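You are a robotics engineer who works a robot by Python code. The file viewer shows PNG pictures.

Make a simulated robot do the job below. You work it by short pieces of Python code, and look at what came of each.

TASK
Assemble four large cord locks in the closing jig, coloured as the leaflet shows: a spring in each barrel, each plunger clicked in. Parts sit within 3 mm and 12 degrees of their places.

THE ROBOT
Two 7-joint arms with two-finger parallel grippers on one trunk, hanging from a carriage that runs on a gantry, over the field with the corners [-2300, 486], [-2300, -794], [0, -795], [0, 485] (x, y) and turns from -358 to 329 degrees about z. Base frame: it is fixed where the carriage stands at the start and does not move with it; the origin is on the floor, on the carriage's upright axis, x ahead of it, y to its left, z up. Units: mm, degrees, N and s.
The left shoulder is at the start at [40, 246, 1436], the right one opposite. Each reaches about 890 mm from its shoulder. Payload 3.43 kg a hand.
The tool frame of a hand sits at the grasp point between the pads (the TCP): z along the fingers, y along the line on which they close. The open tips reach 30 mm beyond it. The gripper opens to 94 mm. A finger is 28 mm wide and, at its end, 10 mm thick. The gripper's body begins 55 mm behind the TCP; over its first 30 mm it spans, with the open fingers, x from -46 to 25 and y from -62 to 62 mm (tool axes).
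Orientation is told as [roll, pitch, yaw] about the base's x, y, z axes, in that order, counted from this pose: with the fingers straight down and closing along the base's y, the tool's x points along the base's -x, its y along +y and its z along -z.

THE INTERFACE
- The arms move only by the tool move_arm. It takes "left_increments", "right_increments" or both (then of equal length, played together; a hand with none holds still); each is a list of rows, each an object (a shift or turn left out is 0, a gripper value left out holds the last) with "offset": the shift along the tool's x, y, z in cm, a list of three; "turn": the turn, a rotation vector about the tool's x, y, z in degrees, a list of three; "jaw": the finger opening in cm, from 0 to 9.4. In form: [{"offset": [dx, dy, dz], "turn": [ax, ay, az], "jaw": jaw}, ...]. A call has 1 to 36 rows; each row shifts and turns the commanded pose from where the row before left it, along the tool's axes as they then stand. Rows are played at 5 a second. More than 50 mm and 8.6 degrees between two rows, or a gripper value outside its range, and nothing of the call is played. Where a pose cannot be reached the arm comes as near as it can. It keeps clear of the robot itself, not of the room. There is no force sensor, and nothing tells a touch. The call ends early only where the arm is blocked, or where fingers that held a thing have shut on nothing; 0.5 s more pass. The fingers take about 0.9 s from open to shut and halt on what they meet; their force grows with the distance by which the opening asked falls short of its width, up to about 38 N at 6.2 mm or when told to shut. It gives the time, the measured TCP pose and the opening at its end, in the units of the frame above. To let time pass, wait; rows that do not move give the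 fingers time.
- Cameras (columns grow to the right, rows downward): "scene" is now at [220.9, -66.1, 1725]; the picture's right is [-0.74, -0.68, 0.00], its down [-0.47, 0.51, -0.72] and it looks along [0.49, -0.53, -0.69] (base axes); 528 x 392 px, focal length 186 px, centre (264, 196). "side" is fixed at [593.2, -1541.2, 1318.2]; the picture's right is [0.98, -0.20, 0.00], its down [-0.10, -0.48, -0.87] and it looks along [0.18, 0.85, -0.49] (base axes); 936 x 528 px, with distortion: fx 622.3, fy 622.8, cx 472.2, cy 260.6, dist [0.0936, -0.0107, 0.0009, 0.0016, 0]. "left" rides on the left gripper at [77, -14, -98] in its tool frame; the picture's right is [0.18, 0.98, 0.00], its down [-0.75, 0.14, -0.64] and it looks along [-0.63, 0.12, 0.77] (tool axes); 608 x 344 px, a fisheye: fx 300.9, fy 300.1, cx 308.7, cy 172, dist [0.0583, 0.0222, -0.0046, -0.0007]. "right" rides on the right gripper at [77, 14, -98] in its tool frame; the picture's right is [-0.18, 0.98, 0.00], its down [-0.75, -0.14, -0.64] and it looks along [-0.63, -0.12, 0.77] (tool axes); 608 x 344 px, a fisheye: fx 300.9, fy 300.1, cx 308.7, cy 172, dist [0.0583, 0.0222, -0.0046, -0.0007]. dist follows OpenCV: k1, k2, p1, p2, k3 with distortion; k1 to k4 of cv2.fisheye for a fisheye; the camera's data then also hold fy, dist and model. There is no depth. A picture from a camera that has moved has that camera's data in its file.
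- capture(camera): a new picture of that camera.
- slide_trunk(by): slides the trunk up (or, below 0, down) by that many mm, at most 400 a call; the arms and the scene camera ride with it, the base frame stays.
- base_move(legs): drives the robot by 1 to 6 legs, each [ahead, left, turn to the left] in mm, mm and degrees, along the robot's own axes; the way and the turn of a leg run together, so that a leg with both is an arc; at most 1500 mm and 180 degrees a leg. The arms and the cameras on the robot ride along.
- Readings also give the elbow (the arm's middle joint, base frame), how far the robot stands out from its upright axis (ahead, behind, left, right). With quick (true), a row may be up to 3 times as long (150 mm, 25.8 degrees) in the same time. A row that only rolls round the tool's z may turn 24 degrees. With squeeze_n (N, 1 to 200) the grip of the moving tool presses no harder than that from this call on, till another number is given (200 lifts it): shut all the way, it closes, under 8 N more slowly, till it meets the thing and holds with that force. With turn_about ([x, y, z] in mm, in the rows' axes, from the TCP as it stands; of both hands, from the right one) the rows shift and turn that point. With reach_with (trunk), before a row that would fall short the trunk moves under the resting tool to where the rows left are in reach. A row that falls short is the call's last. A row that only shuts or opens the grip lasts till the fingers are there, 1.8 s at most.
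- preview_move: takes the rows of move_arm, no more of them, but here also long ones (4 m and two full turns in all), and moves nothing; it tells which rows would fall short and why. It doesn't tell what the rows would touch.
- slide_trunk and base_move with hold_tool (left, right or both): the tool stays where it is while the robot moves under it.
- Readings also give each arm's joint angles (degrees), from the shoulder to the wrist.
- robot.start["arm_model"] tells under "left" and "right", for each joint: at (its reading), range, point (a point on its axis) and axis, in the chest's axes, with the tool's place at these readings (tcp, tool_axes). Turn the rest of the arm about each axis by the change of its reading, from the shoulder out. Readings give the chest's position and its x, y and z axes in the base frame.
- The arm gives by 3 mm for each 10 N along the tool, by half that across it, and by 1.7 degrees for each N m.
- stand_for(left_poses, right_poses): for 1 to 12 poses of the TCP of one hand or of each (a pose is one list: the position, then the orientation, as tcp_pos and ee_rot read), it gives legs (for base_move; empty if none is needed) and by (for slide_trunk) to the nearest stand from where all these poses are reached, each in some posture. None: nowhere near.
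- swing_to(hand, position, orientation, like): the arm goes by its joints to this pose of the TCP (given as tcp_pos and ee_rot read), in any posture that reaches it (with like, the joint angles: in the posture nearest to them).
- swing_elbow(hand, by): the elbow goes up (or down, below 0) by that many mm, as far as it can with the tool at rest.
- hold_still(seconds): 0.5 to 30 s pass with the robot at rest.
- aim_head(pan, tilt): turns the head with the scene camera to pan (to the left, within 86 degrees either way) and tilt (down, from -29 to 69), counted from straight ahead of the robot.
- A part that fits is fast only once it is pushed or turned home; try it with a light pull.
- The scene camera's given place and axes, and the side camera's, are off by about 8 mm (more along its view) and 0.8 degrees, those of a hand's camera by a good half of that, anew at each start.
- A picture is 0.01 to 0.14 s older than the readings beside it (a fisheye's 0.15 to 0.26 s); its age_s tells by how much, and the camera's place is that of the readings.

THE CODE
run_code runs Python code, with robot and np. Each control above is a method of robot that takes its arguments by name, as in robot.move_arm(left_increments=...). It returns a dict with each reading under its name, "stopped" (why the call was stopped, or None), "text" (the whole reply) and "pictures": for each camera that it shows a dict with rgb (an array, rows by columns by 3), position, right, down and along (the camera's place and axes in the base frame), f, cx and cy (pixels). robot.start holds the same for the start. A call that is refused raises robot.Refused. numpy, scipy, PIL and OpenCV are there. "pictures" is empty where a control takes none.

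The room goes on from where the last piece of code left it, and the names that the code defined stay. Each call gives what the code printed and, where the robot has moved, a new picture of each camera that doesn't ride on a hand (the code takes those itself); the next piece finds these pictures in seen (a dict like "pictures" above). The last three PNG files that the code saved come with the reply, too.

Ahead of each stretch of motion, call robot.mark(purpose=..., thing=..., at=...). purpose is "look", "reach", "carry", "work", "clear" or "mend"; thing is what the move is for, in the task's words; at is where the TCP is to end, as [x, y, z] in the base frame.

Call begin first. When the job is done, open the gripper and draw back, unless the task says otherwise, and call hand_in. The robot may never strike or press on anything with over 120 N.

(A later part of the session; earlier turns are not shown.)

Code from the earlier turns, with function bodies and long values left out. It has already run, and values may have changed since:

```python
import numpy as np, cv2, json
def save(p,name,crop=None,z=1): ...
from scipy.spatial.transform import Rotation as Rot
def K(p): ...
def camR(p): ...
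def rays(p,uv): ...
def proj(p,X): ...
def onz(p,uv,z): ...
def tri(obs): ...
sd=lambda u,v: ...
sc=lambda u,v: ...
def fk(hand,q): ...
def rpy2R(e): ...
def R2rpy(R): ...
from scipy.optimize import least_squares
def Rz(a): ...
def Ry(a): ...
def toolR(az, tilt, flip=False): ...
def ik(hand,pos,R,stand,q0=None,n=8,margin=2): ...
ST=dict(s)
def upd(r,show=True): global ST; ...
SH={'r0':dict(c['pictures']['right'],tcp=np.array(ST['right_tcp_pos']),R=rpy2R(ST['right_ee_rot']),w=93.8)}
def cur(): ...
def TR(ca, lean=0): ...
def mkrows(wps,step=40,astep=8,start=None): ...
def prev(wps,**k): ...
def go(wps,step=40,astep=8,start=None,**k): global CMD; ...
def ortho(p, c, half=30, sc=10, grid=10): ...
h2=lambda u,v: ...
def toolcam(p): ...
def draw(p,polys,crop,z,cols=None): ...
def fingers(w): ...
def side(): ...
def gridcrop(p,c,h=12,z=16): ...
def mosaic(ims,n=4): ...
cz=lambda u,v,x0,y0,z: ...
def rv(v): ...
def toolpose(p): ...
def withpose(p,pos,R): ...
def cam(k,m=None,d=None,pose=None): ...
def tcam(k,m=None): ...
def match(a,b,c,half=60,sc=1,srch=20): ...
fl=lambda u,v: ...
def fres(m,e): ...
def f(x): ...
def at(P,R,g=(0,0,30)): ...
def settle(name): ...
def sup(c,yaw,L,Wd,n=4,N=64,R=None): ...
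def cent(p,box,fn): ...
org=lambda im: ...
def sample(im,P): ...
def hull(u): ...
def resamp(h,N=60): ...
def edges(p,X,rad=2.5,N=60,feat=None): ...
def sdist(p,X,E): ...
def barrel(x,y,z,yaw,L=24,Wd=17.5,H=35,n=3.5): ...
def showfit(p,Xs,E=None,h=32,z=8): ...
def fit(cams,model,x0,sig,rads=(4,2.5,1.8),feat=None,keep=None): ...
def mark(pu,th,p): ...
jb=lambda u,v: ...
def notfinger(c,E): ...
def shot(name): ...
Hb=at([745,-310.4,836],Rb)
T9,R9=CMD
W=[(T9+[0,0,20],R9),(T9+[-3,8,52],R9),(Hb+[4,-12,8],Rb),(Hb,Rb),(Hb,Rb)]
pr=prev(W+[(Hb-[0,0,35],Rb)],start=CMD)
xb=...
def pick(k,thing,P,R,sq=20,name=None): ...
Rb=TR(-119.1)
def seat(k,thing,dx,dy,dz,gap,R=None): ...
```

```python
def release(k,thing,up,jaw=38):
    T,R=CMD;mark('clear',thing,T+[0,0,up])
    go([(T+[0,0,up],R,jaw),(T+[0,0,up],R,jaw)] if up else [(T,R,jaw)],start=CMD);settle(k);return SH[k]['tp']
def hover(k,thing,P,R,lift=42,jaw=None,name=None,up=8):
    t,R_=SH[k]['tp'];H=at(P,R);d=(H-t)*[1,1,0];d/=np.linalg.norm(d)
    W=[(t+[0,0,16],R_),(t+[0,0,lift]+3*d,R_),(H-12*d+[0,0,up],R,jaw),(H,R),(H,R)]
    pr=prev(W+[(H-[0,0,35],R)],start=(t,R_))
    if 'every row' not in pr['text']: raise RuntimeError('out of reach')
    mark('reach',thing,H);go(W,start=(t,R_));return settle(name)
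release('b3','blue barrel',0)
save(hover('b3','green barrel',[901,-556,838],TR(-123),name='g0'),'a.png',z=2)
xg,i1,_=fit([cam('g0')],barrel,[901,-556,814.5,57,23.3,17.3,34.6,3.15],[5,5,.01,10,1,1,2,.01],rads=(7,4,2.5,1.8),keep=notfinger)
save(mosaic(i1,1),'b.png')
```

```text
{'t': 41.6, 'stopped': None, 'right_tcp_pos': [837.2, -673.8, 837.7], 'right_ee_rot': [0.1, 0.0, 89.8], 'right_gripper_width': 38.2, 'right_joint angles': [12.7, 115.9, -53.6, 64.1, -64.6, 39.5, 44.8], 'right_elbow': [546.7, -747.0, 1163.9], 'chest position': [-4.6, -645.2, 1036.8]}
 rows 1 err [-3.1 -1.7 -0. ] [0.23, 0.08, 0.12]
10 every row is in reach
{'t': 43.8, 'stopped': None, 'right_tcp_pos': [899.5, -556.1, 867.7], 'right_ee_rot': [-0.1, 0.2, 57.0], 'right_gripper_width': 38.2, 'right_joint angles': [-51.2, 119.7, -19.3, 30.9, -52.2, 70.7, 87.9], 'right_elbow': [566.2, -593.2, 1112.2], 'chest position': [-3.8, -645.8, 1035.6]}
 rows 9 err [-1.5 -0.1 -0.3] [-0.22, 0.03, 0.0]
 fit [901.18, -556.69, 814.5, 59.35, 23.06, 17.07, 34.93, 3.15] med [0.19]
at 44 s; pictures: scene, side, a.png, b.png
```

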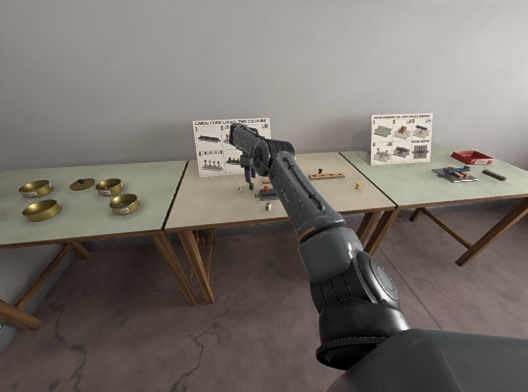

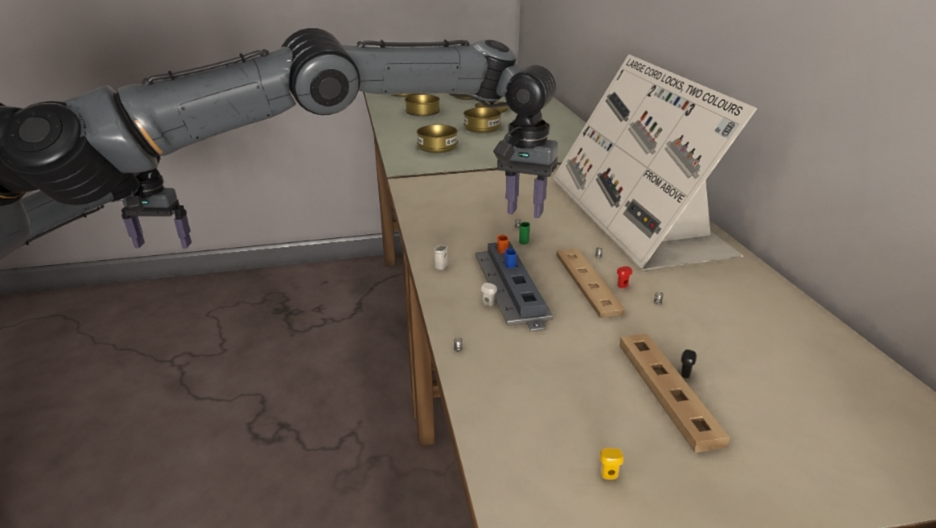

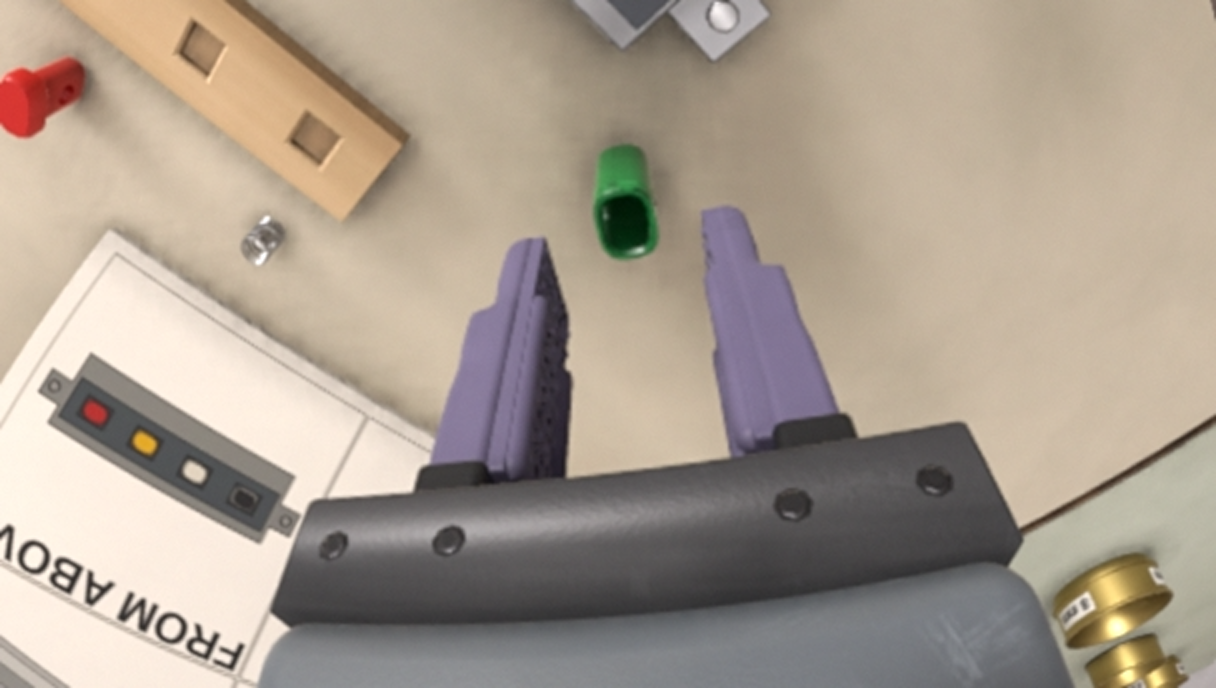

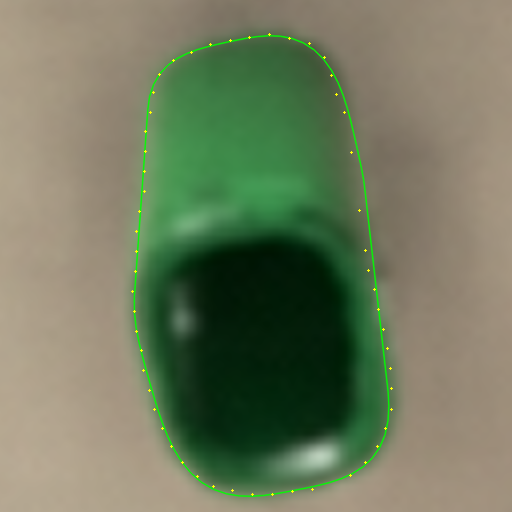

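```python
def M4(p):
    M=np.eye(4);M[:3,:3]=p[1];M[:3,3]=p[0];return M
rel=lambda a,b:np.linalg.inv(M4(a))@M4(b)
rd=lambda k:(SH[k]['tcp'],SH[k]['R']);tp=lambda k:cam(k)['tp'];AT=lambda P,R:(at(P,R),R);sh=lambda p,d:(p[0]+np.array(d),p[1])
c8=sh(tp('r8'),[.4,-1.2,-18.5])
LOG=[('r4',rel(rd('r2'),(np.array([844,-372,885.]),TR(-30))),tp('r4')),
('r5',rel(rd('r4'),AT([907.5,-384.3,840],TR(-30,25))),tp('r5')),
('r6',rel(tp('r5'),AT([912.1,-385.6,806.5],TR(-28.5,25))),tp('r6')),
('r7',rel(AT([912.1,-385.6,806.5],TR(-28.5,25)),AT([837,-585,852],TR(-89.5,25))),tp('r7')),
('r8',rel(tp('r7'),sh(tp('r7'),[1.9,-36.8,-16])),tp('r8')),
('rel',rel(tp('r8'),c8),(np.array([842.4,-606.6,844.1]),rpy2R([0.2,24.9,90.5]))),
('b0',rel(c8,AT([745,-310.4,836],TR(-119))),tp('b0')),
('b0g',rel(tp('b0'),AT([xb[0],xb[1],800],TR(-119.1))),tp('b0g')),
('b1',rel(tp('b0g'),AT([840.8,-672.4,830],TR(-90))),tp('b1')),
('b3',rel(tp('b1'),sh(tp('b1'),[-3.1,-1,-24])),tp('b3')),
('g0',rel(tp('b3'),AT([901,-556,838],TR(-123))),tp('g0'))]
def chainfit(n=None,show=True):
    L=LOG[-n:] if n else LOG
    last=[l for l in L if l[2] is not None][-1];Mn=M4(last[2])
    for l in L[[id(a) for a in L].index(id(last))+1:]: Mn=Mn@l[1]
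    def res(d):
        M=Mn@M4((d[:3],rv(d[3:])));o=[]
        for k,D,p in L[::-1]:
            if p is not None: o.append(np.r_[p[0]-M[:3,3],Rot.from_matrix(p[1]@M[:3,:3].T).as_rotvec(degrees=True)*7])
            M=M@np.linalg.inv(D)
        return np.array(o[::-1])
    d=least_squares(lambda d:res(d).ravel(),np.zeros(6),loss='soft_l1').x
    if show:
        for l,e in zip([l for l in L if l[2] is not None],res(d)): print(l[0],e[:3],(e[3:]/7).round(2).tolist())
    M=Mn@M4((d[:3],rv(d[3:])));return M[:3,3],M[:3,:3]
chainfit()
```

```text
r4 [-0.3 -3.1  1.7] [-0.06, -0.05, 0.16]
r5 [-1.1 -2.6 -0.5] [-0.27, -0.12, -0.13]
r6 [ 0.1 -1.8 -0.2] [0.2, 0.12, -0.02]
r7 [-0.  -0.7 -0.1] [-0.06, -0.02, 0.09]
r8 [-1.   0.3 -0.6] [-0.08, -0.01, 0.12]
rel [ 1.7  1.3 -0.2] [-0.17, 0.07, -0.22]
b0 [3.3 0.5 0.9] [0.15, -0.05, 0.08]
b0g [-0.3  0.2 -0.8] [0.19, -0.07, 0.16]
b1 [ 3.4  1.6 -0.1] [-0.04, -0.05, -0.16]
b3 [-0.1  0.5  0.2] [0.23, 0.1, -0.05]
g0 [-1.1  0.3  0.5] [-0.04, 0.1, -0.04]
at 44 s; pictures: none, as the robot has not moved
```

```python
def go(wps,step=40,astep=8,start=None,free=True,name=None,**k):
    global CMD
    if start is None: start=chainfit(8,False)
    rows,CMD=mkrows(wps,step,astep,start)
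    r=upd(robot.move_arm(right_increments=rows,**k),False)
    name=name or 'm%d'%len(LOG);settle(name);p,R=SH[name]['tp']
    LOG.append((name,rel(start,CMD),(p,R) if free else None))
    print(name,'t',ST['t'],'rows',len(rows),'stop',ST['stopped'],'tcp',p,'w',ST['right_gripper_width'],'err',(p-CMD[0]).round(1),Rot.from_matrix(R@CMD[1].T).as_rotvec(degrees=True).round(2).tolist(),'q',ST['right_joint angles'],'chest',ST['chest position'])
    if ST['stopped']: print(r['text']);raise RuntimeError('stopped')
    return r
def pick(thing,P,R,name,sq=20):
    G=at(P,R);mark('reach',thing,G);h=cur()[0][2]-G[2]
    go([(G+[0,0,h*.55],R),(G+[0,0,4],R),(G,R),(G,R,0)],name=name,squeeze_n=sq);return G
Rb=TR(-120.6);G=pick('green barrel',[xg[0],xg[1],800],Rb,'g1')
if 15<ST['right_gripper_width']<19.5:
    R1=TR(-90);H=at([840.7,-723.8,828],R1);t,_=SH['g1']['tp']
    mark('carry','green barrel',H)
    go([(G+[0,0,15],Rb),(G+[0,-12,48],Rb),(H+[10,12,28],R1),(H+[1,1,18],R1),(H+[0,0,5],R1),(H,R1),(H,R1)],name='g2')
    save(SH['g2'],'a.png',z=2);t1=SH['g2']['tp'][0];zt=814.5+t1[2]-t[2];print(t,t1,zt)
    xh,i1,_=fit([cam('g2')],barrel,[t1[0],t1[1],zt,-90,23.3,17.3,34.6,3.15],[3,3,.01,3,.01,.01,.01,.01],keep=notfinger)
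    save(mosaic([ortho(cam('g2'),[840.7,-723.8,803],20,15,5),ortho(cam('g2'),[840.7,-723.8,zt-34.6],20,15,5)],2),'b.png')
save(side(),'c.png',(480,230,550,300),12)
```

```text
g1 t 46.1 rows 4 stop None tcp [ 900.2 -557.   829.3] w 17.6 err [-1.  -0.3 -0.7] [-0.02, -0.18, 0.0] q [-50.9, 117.2, -17.1, 35.3, -47.0, 65.0, 90.5] chest [-3.9, -644.3, 1036.7]
g2 t 48.3 rows 10 stop None tcp [ 842.6 -724.7  856.5] w 17.2 err [ 1.9 -0.9 -1.5] [-0.21, -0.18, 0.01] q [14.8, 118.6, -61.8, 61.6, -62.2, 44.6, 40.3] chest [-3.9, -644.3, 1036.7]
[ 900.2 -557.   829.3] [ 842.6 -724.7  856.5] 841.677583627408
 fit [843.02, -725.46, 841.68, -91.17, 23.3, 17.3, 34.6, 3.15] med [0.13]
at 48 s; pictures: scene, side, a.png, b.png, c.png
```

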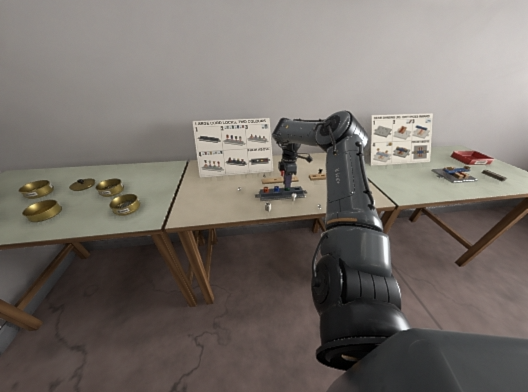

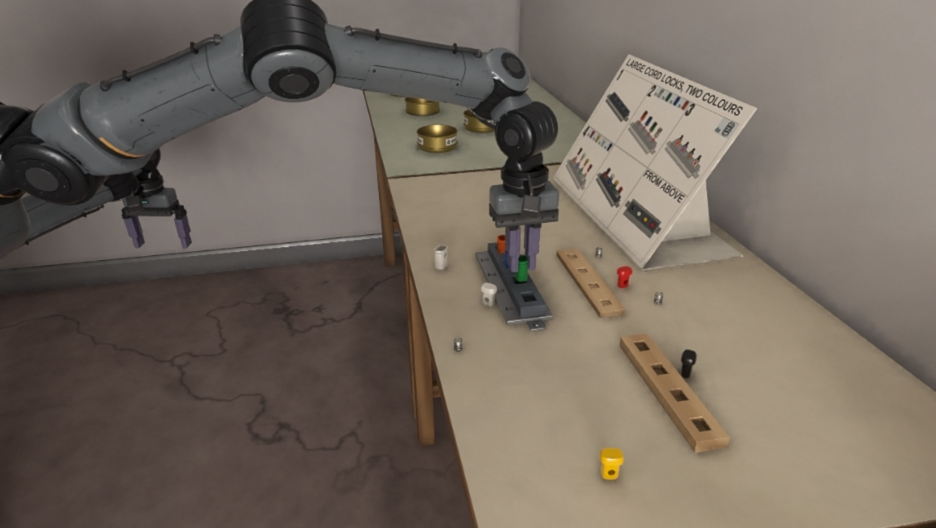

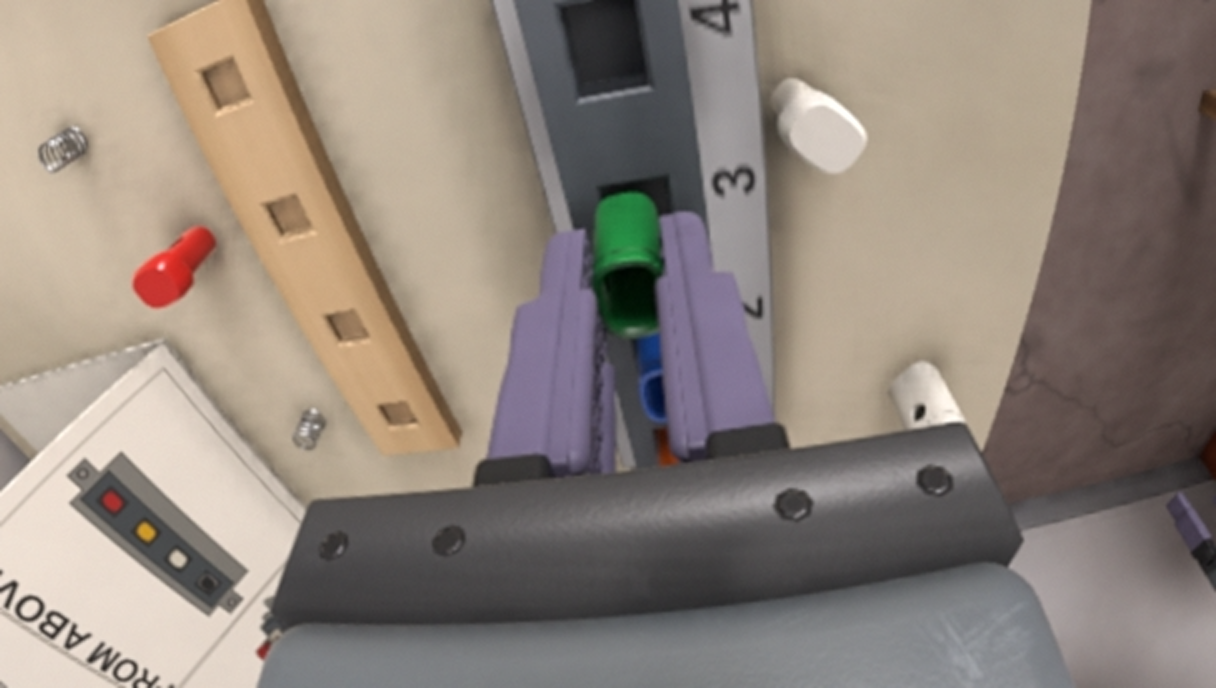

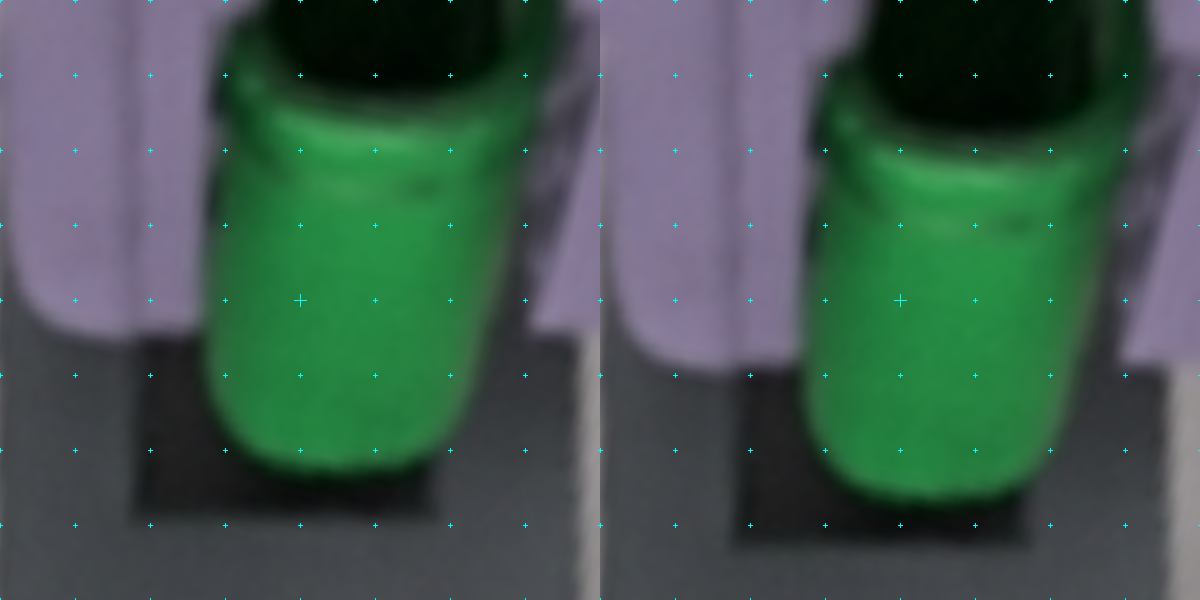

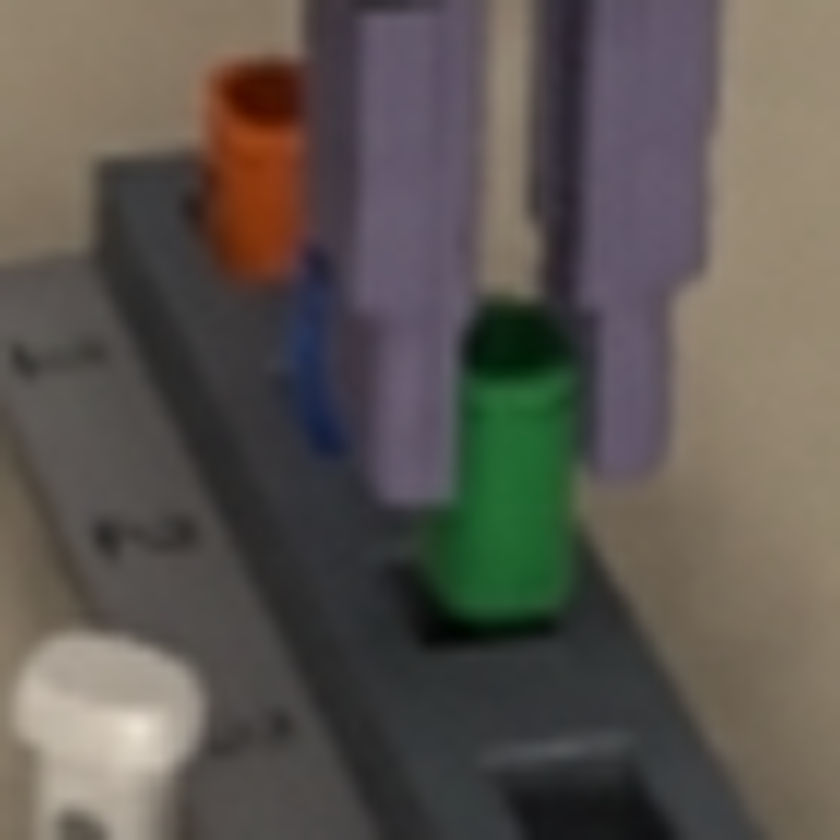

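```python
T,R=CMD;T=T+[-1.5,.3,0]
mark('carry','green barrel',T)
go([(T,R),(T,R)],start=CMD,name='g3')
t1=SH['g3']['tp'][0];zt=814.5+t1[2]-t[2]
xh,i1,_=fit([cam('g3')],barrel,[t1[0],t1[1],zt,-90,23.3,17.3,34.6,3.15],[3,3,.01,3,.01,.01,.01,.01],keep=notfinger)
save(mosaic([ortho(cam('g3'),[840.7,-723.8,803],20,15,5),ortho(cam('g3'),[840.7,-775.3,803],20,15,5)],2),'b.png')
```

```text
g3 t 48.7 rows 2 stop None tcp [ 841.1 -724.7  856.4] w 17.2 err [ 1.9 -1.2 -1.6] [-0.17, -0.14, 0.07] q [15.6, 118.9, -62.1, 62.4, -62.2, 44.2, 40.5] chest [-3.9, -644.4, 1036.7]
 fit [841.18, -725.46, 841.63, -87.88, 23.3, 17.3, 34.6, 3.15] med [0.19]
at 49 s; pictures: scene, side, b.png
```

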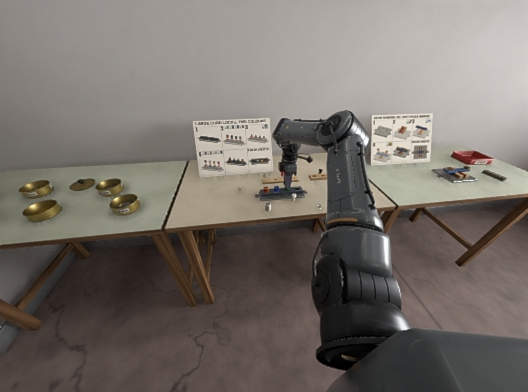

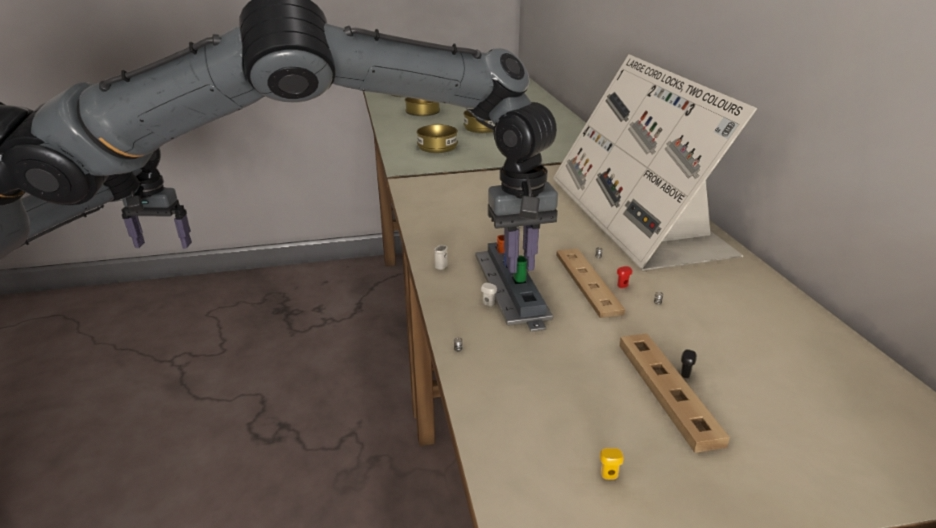

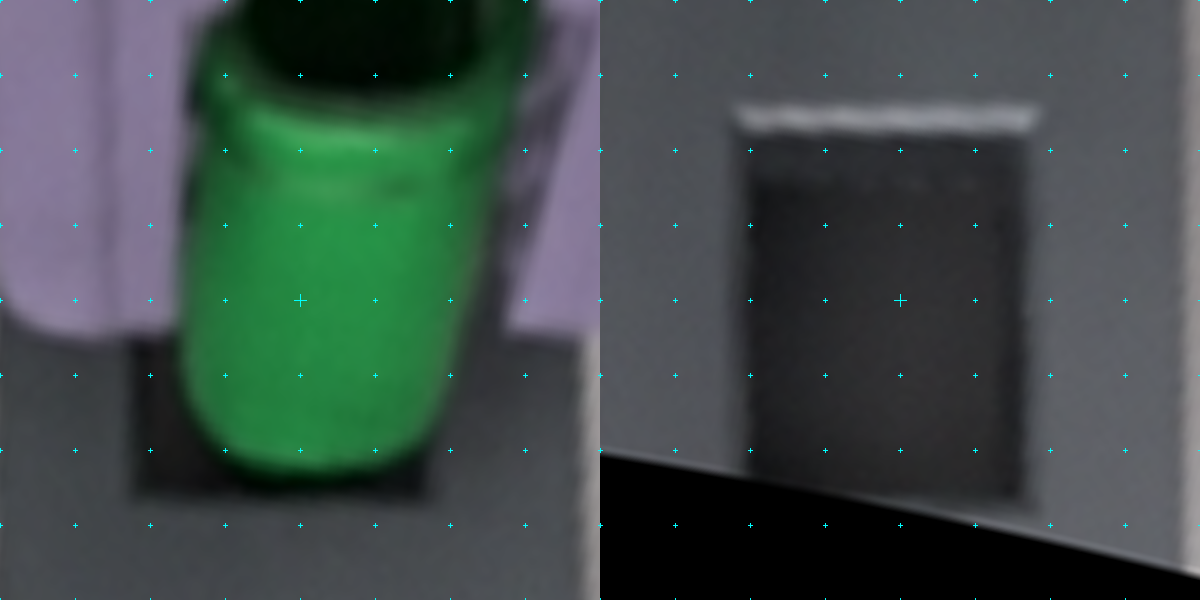

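```python
def seat(thing,dx,dy,dz,gap,name,R=None):
    t,R_=CMD;R=R_ if R is None else R;T=t+[dx,dy,-dz];mark('carry',thing,T)
    return go([(T+[0,0,dz-max(gap-4,1)],R),(T+[0,0,dz-gap-3],R,None,3),(T+[0,0,2],R,None,5),(T,R),(T,R)],start=CMD,name=name,free=False)
r=seat('green barrel',-1.3,1.6,17.5,4,'g4')
save(SH['g4'],'a.png',z=2)
save(mosaic([ortho(cam('g4'),[840.7,-723.8,803],20,15,5),ortho(cam('g4'),[840.7,-775.3,803],20,15,5)],2),'b.png')
save(side(),'c.png',(480,230,550,300),12)
xw,i3,_=fit([cam('r9'),cam('b2')],barrel,[734,-612.7,814.5,50,23.2,17.3,34.6,3.15],[9,9,5,30,.01,.01,.01,.01],rads=(6,4,2.5,1.8),feat=lambda im:im[...,2])
```

```text
g4 t 50.2 rows 7 stop None tcp [ 839.5 -723.7  841.2] w 17.2 err [ 1.6 -1.8  0.7] [-0.5, -0.2, -0.16] q [17.4, 117.9, -63.2, 63.5, -61.5, 41.9, 41.7] chest [-4.4, -646.2, 1036.5]
 fit [734.77, -613.14, 814.48, 49.51, 23.2, 17.3, 34.6, 3.15] med [0.24, 0.24]
at 50 s; pictures: scene, side, a.png, b.png, c.png
```

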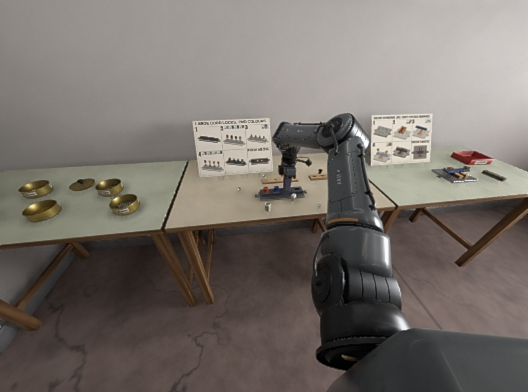

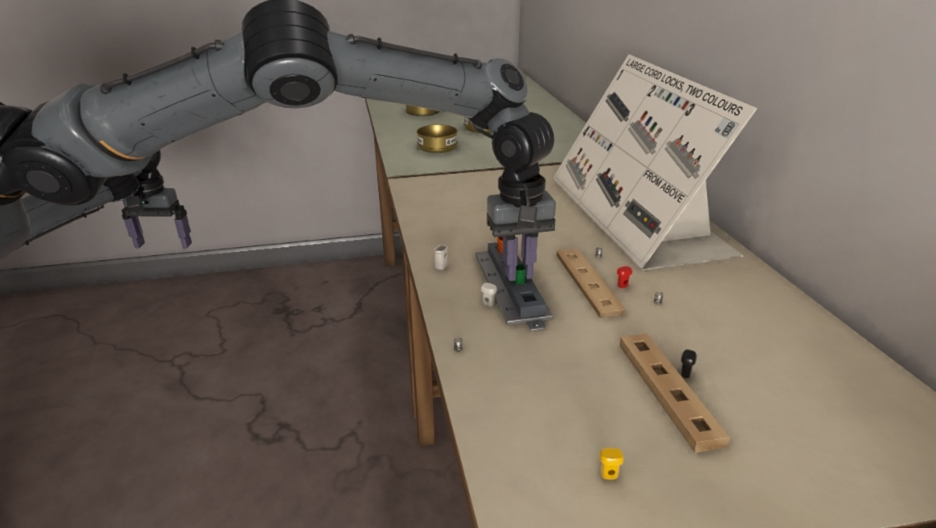

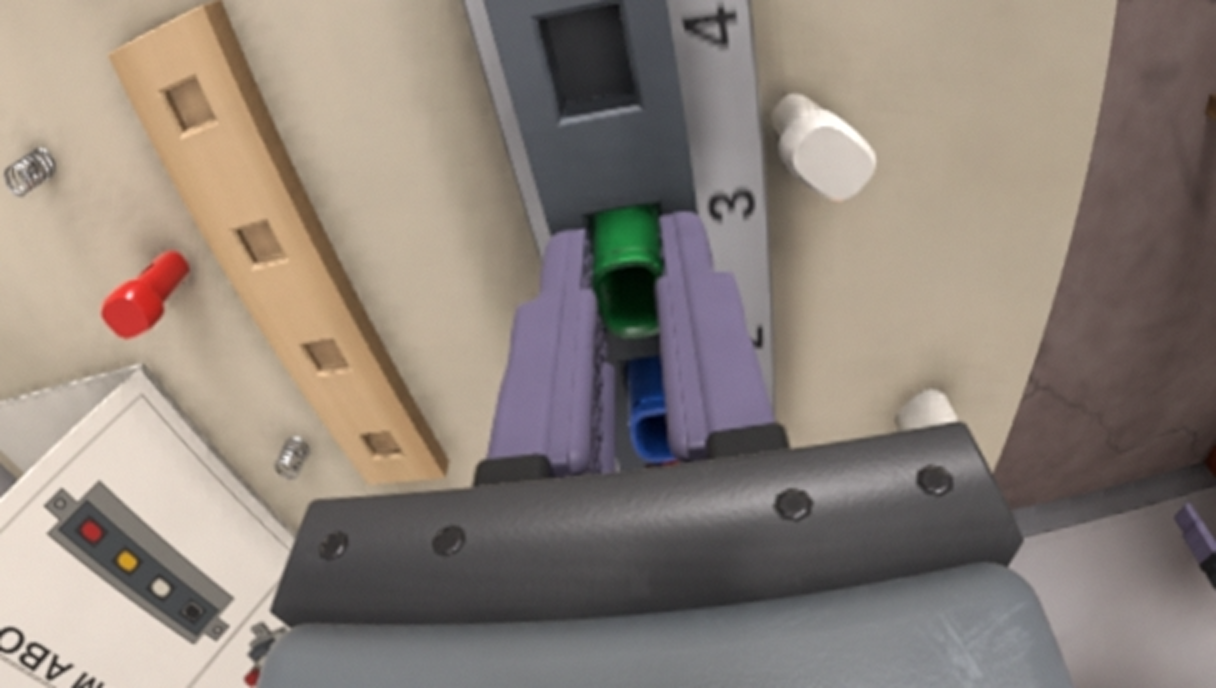

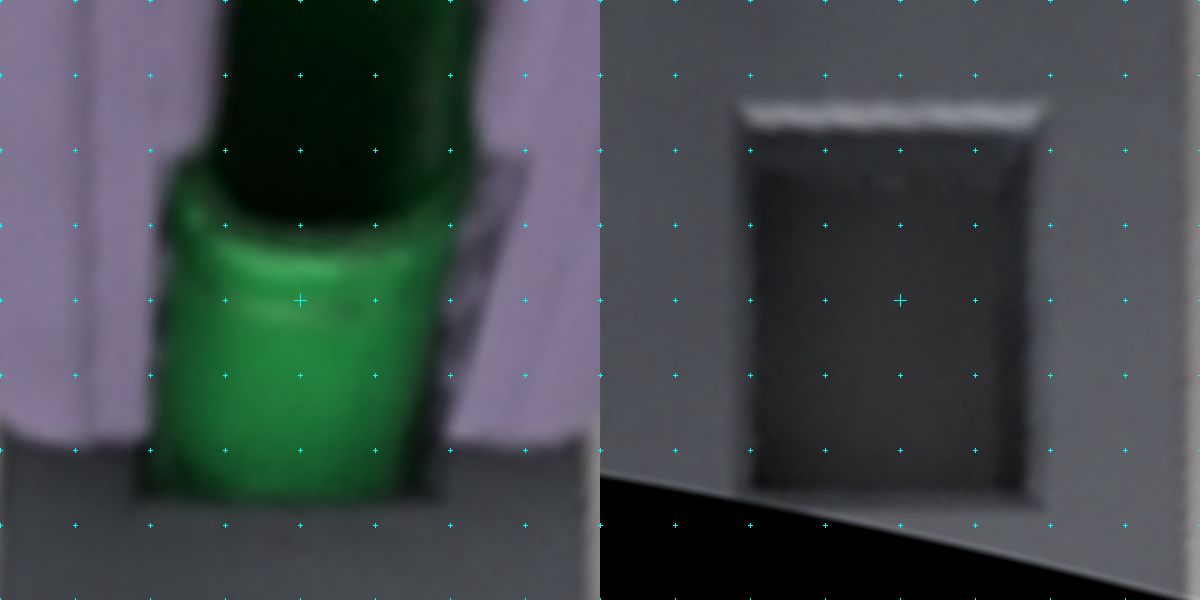

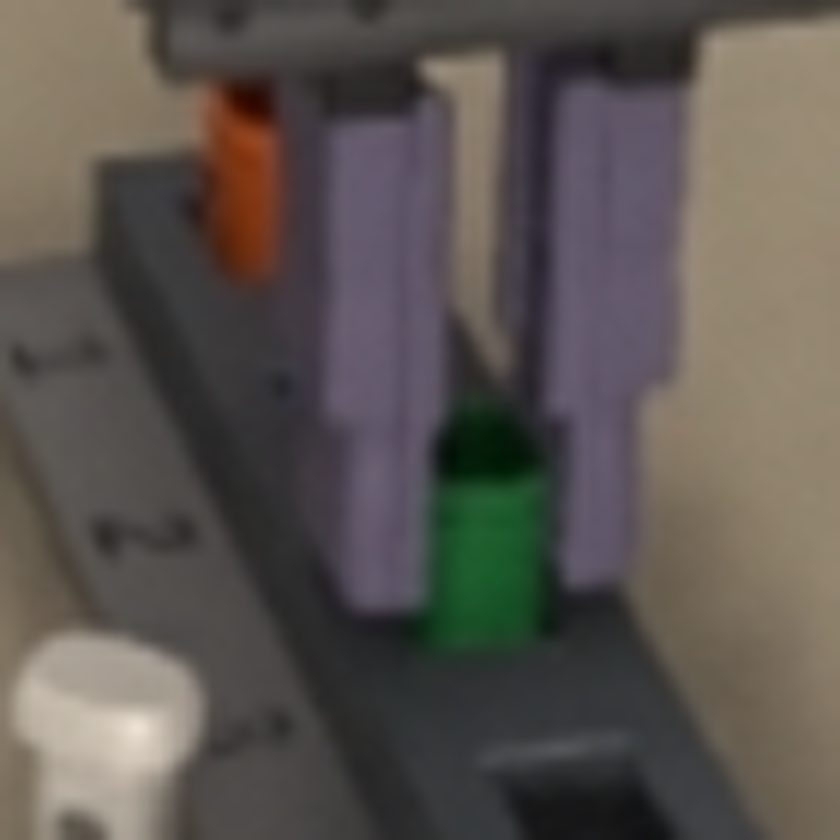

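```python
def release(thing,name,jaw=38):
    T,R=CMD;mark('clear',thing,T);go([(T,R,jaw)],start=CMD,name=name)
def hover(thing,P,R,name,lift=40,jaw=None,up=8,down=35,via=None):
    t,R_=st=chainfit(8,False);H=at(P,R);d=(H-t)*[1,1,0];d/=np.linalg.norm(d)
    W=[(t+[0,0,lift*.4],R_),(t+[0,0,lift]+3*d,R_)]+(via or [])+[(H-12*d+[0,0,up],R,jaw),(H,R),(H,R),(H,R)]
    pr=prev(W+[(H-[0,0,down],R)],start=st)
    if 'every row' not in pr['text']: raise RuntimeError('out of reach')
    mark('reach',thing,H);go(W,start=st,name=name);return SH[name]
release('green barrel','g5')
save(hover('white barrel',[734.8,-613.1,838],TR(-130.5),'w0'),'a.png',z=2)
xw,i1,_=fit([cam('w0')],barrel,[734.8,-613.1,814.5,49.5,23.3,17.3,34.6,3.15],[5,5,.01,10,.3,.3,.3,.01],rads=(5,3,2.5,1.8),feat=lambda im:im[...,2])
save(mosaic(i1,1),'b.png')
```

```text
g5 t 51.2 rows 1 stop None tcp [ 839.4 -722.3  840.6] w 38.5 err [ 1.5 -0.4  0.1] [0.06, 0.25, -0.11] q [17.2, 117.6, -63.1, 63.0, -61.5, 42.7, 41.5] chest [-4.7, -645.7, 1036.5]
12 every row is in reach
w0 t 53.5 rows 11 stop None tcp [ 733.7 -612.2  866.7] w 38.5 err [-1.1  0.9 -1.3] [0.1, 0.07, -0.05] q [28.2, 125.4, -52.1, 94.6, -68.6, 29.2, 103.5] chest [-4.8, -645.5, 1036.1]
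 fit [734.3, -613.43, 814.5, 45.25, 23.36, 18.04, 34.57, 3.15] med [0.19]
at 54 s; pictures: scene, side, a.png, b.png
```

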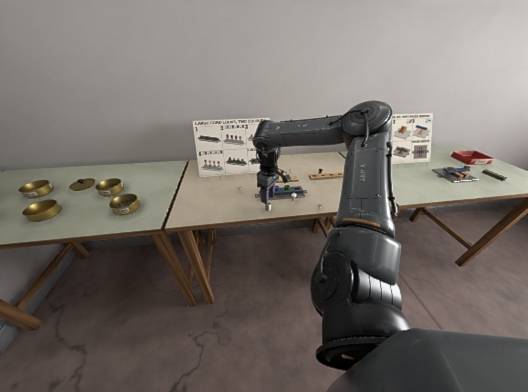

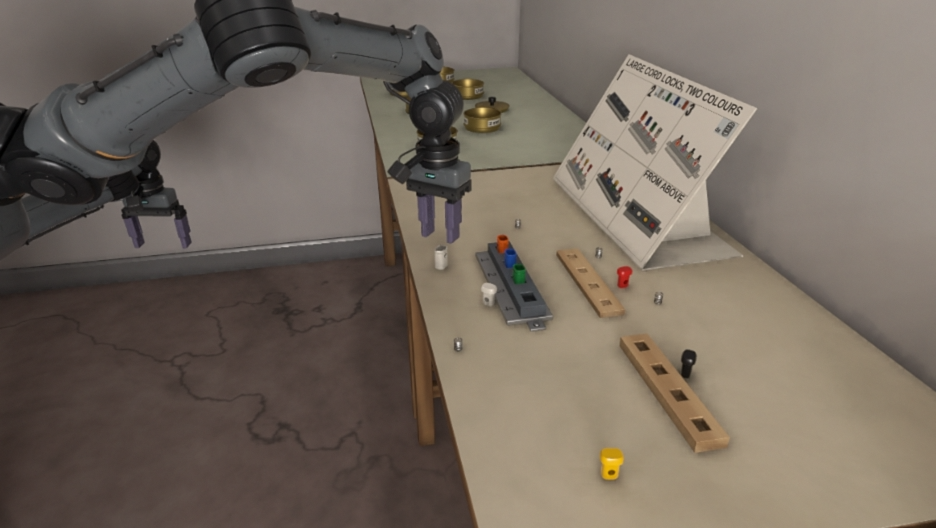

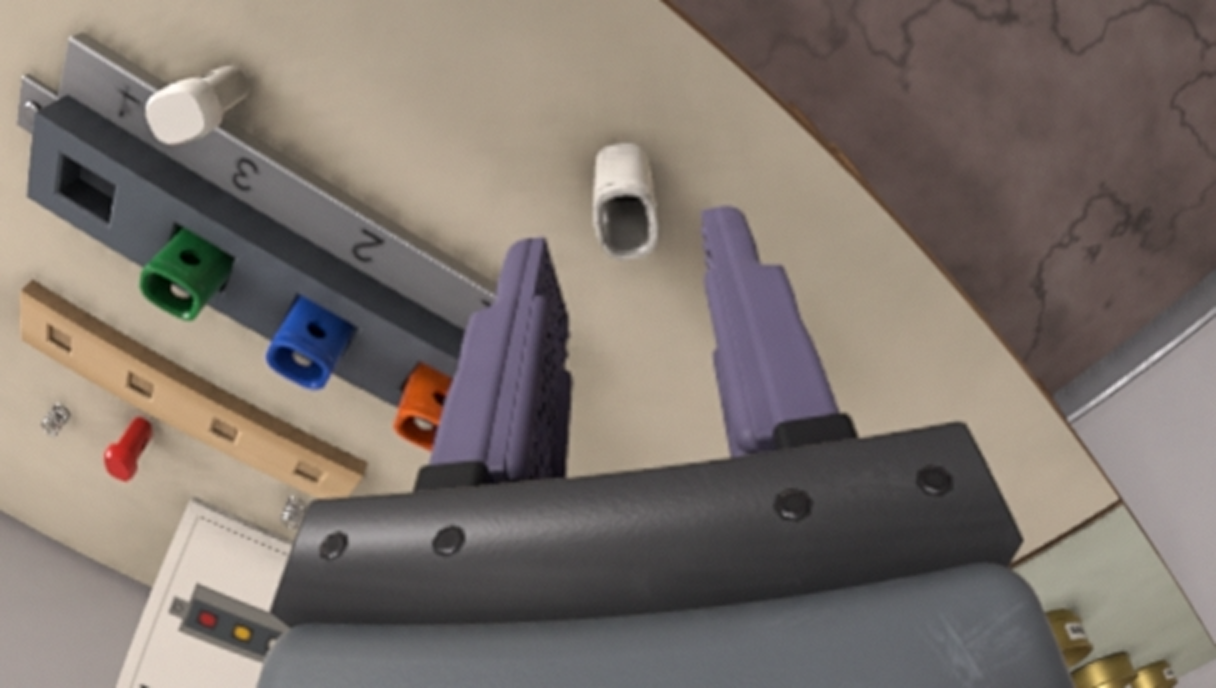

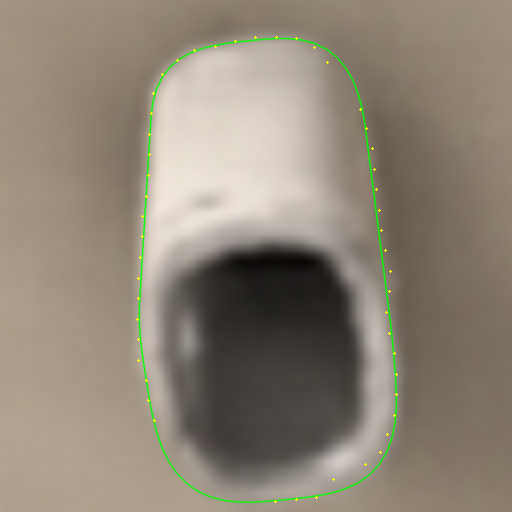

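```python
Rb=TR(-131);G=pick('white barrel',[734.5,-613.5,800],Rb,'w1')
if 15<ST['right_gripper_width']<19.5:
    R1=TR(-90);H=at([839.3,-775.2,829],R1);t,_=SH['w1']['tp']
    mark('carry','white barrel',H)
    go([(G+[0,0,15],Rb),(G+[5,-12,50],Rb),(H+[-35,22,32],TR(-100)),(H+[-3,1,20],R1),(H+[0,0,5],R1),(H,R1),(H,R1),(H,R1),(H,R1)],name='w2')
    save(SH['w2'],'a.png',z=2);t1=SH['w2']['tp'][0];zt=814.5+t1[2]-t[2];print(t,t1,zt)
    xh,i1,_=fit([cam('w2')],barrel,[t1[0],t1[1],zt,-90,23.3,17.3,34.6,3.15],[3,3,.01,3,.01,.01,.01,.01],keep=notfinger)
    save(mosaic([ortho(cam('w2'),[840.2,-775.6,803],20,15,5),ortho(cam('w2'),[840.2,-775.6,zt-34.6],20,15,5)],2),'b.png')
save(side(),'c.png',(490,245,560,315),12)
```

```text
w1 t 55.8 rows 4 stop None tcp [ 734.  -613.8  830.1] w 17.6 err [-0.5 -0.3  0.1] [0.14, 0.11, -0.02] q [29.8, 122.6, -56.4, 95.0, -65.4, 26.0, 105.1] chest [-4.9, -645.4, 1036.1]
w2 t 58.5 rows 13 stop None tcp [ 839.5 -775.3  859.5] w 17.6 err [ 0.2 -0.1  0.5] [-0.14, -0.14, -0.19] q [16.4, 122.2, -73.0, 63.5, -52.3, 49.9, 42.3] chest [-4.9, -645.4, 1036.1]
[ 734.  -613.8  830.1] [ 839.5 -775.3  859.5] 843.9381349407179
 fit [839.8, -776.19, 843.94, -89.91, 23.3, 17.3, 34.6, 3.15] med [0.2]
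at 59 s; pictures: scene, side, a.png, b.png, c.png
```

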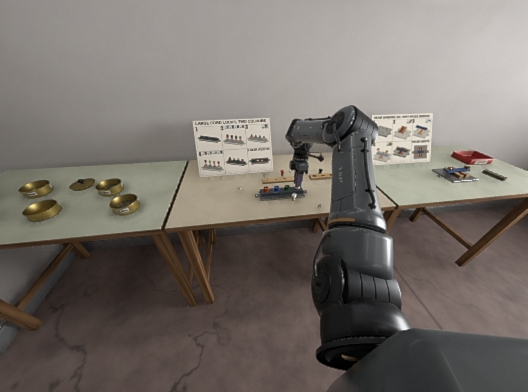

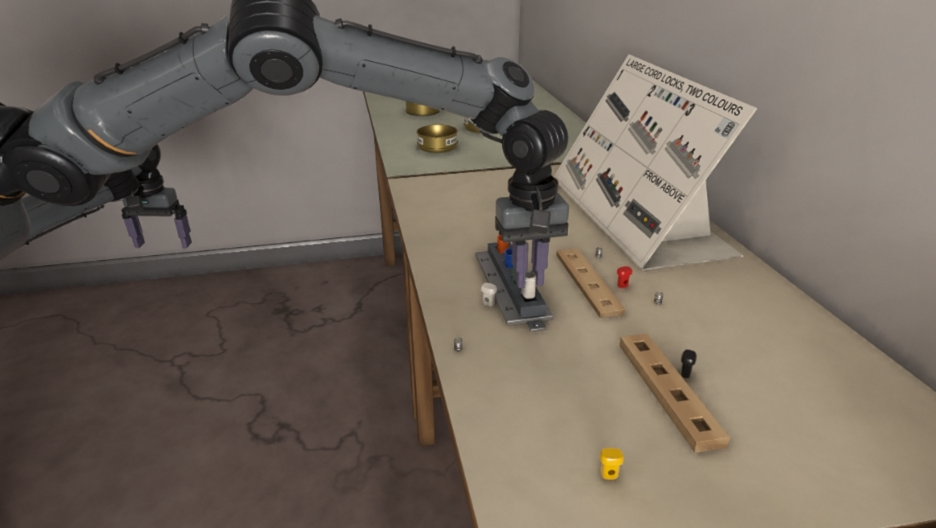

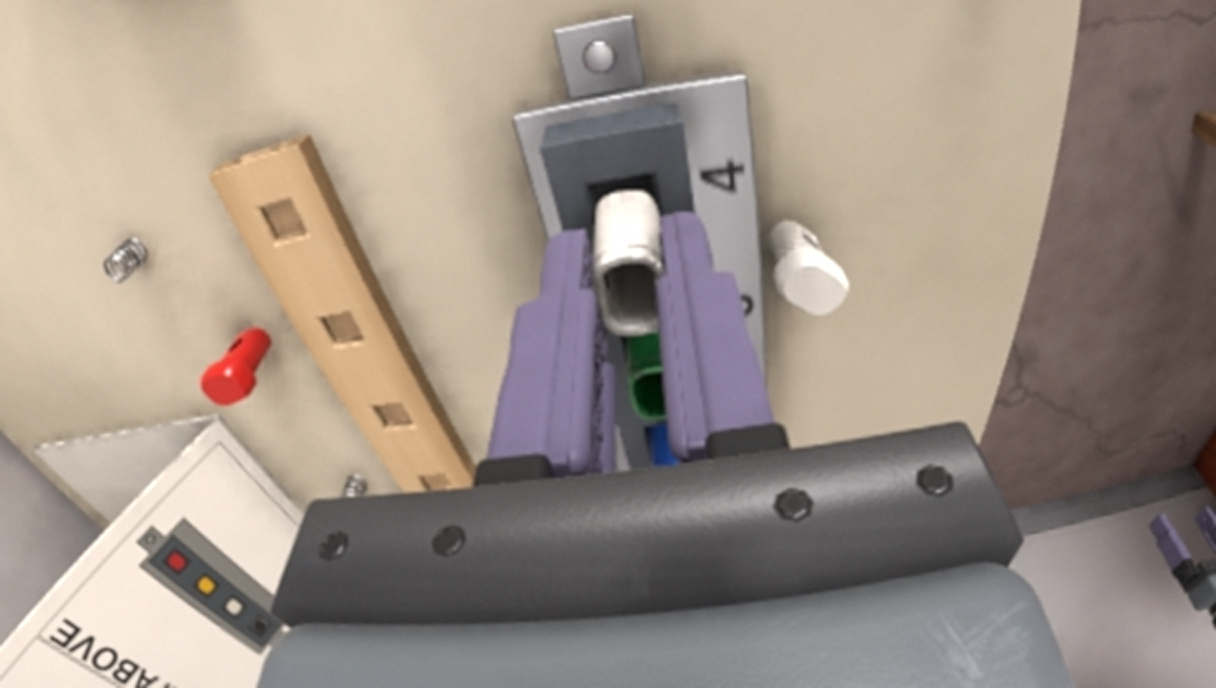

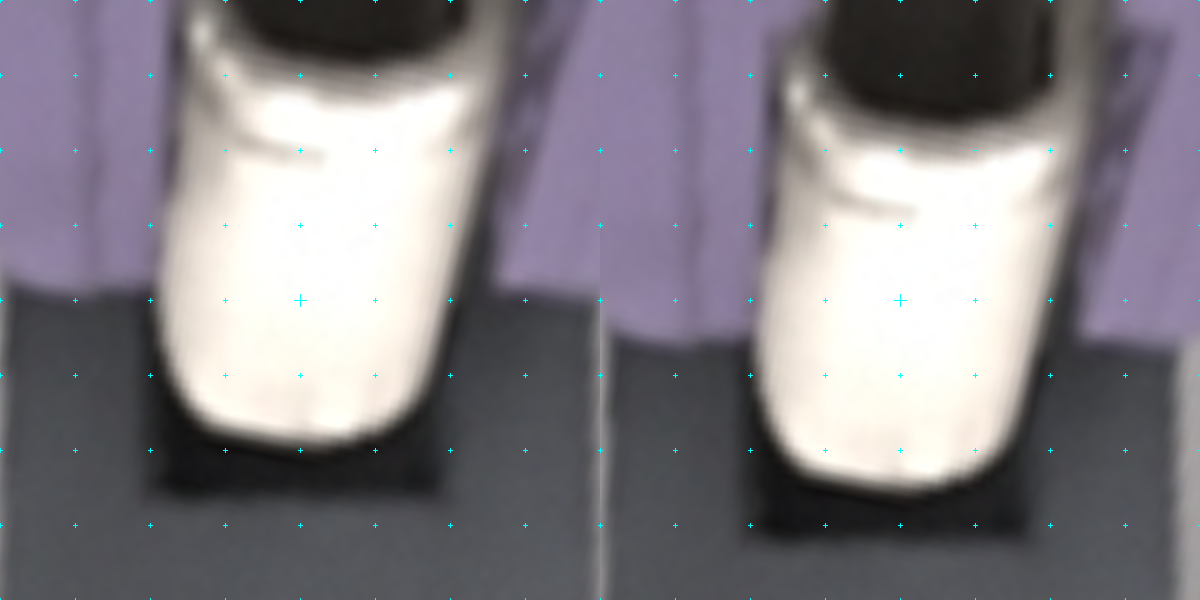

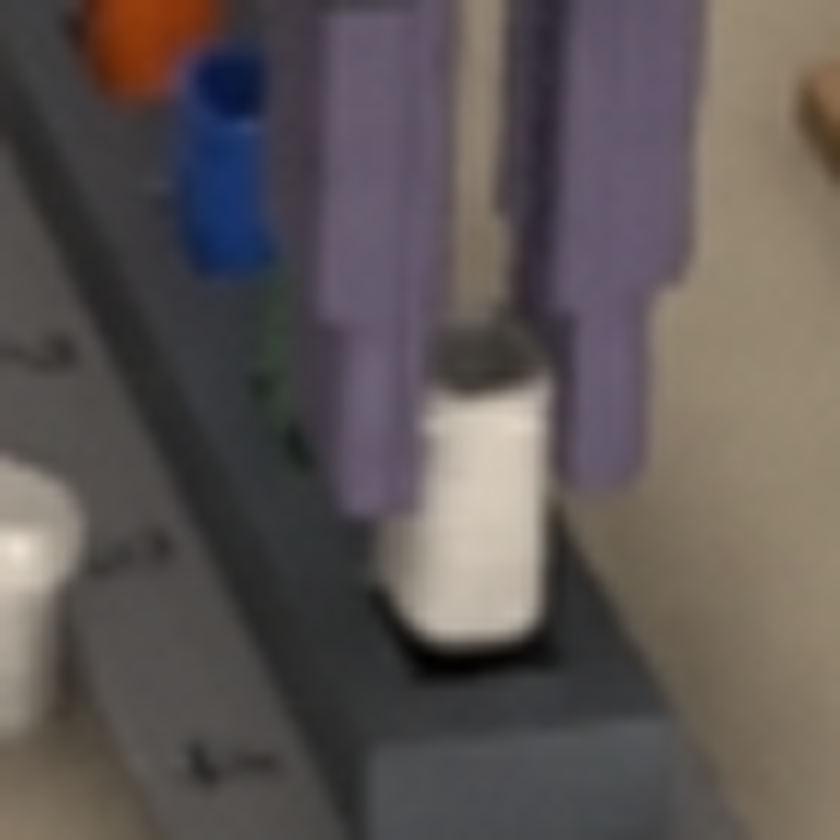

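```python
r=seat('white barrel',0,.8,20,6,'w3')
save(SH['w3'],'a.png',z=2)
SP={'s1':[('r5',(893,51)),('r6',(952,60)),('b0',(19,128)),('r0',(147,309))],
's2':[('r7',(219,186)),('r8',(216,270)),('r9',(191,284)),('b2',(228,378)),('g0',(262,240)),('g4',(291,457))],
's3':[('g4',(30,171)),('w0',(55,418)),('w2',(125,260))]}
SPX={};ims=[]
def cyl(x,y,z,D=10,H=17): return np.vstack([sup([x,y,z],0,D,D,2),sup([x,y,z-H],0,D,D,2)])
for k,o in SP.items():
    X,e=tri([(cam(a),h2(*u)) for a,u in o]);print(k,X,e);SPX[k]=X
    ims+=[showfit(cam(a),cyl(X[0],X[1],X[2]+8.5),None,18,9) for a,u in o]
save(mosaic(ims,5),'b.png')
save(side(),'c.png',(440,200,680,370),5)
```

```text
w3 t 60.2 rows 8 stop None tcp [ 839.7 -776.2  842.4] w 17.6 err [ 0.4 -1.8  3.4] [-0.43, -0.2, -0.23] q [17.9, 120.8, -73.9, 63.9, -51.7, 47.7, 43.1] chest [-4.2, -646.0, 1036.3]
s1 [ 904.5 -496.1  785.4] [0.2, 0.4, 1.6, 1.4]
s2 [1011.7 -639.8  785.5] [0.7, 0.5, 0.2, 0.4, 1.0, 1.0]
s3 [1040.9 -797.2  787. ] [1.0, 0.5, 0.9]
at 60 s; pictures: scene, side, a.png, b.png, c.png
```

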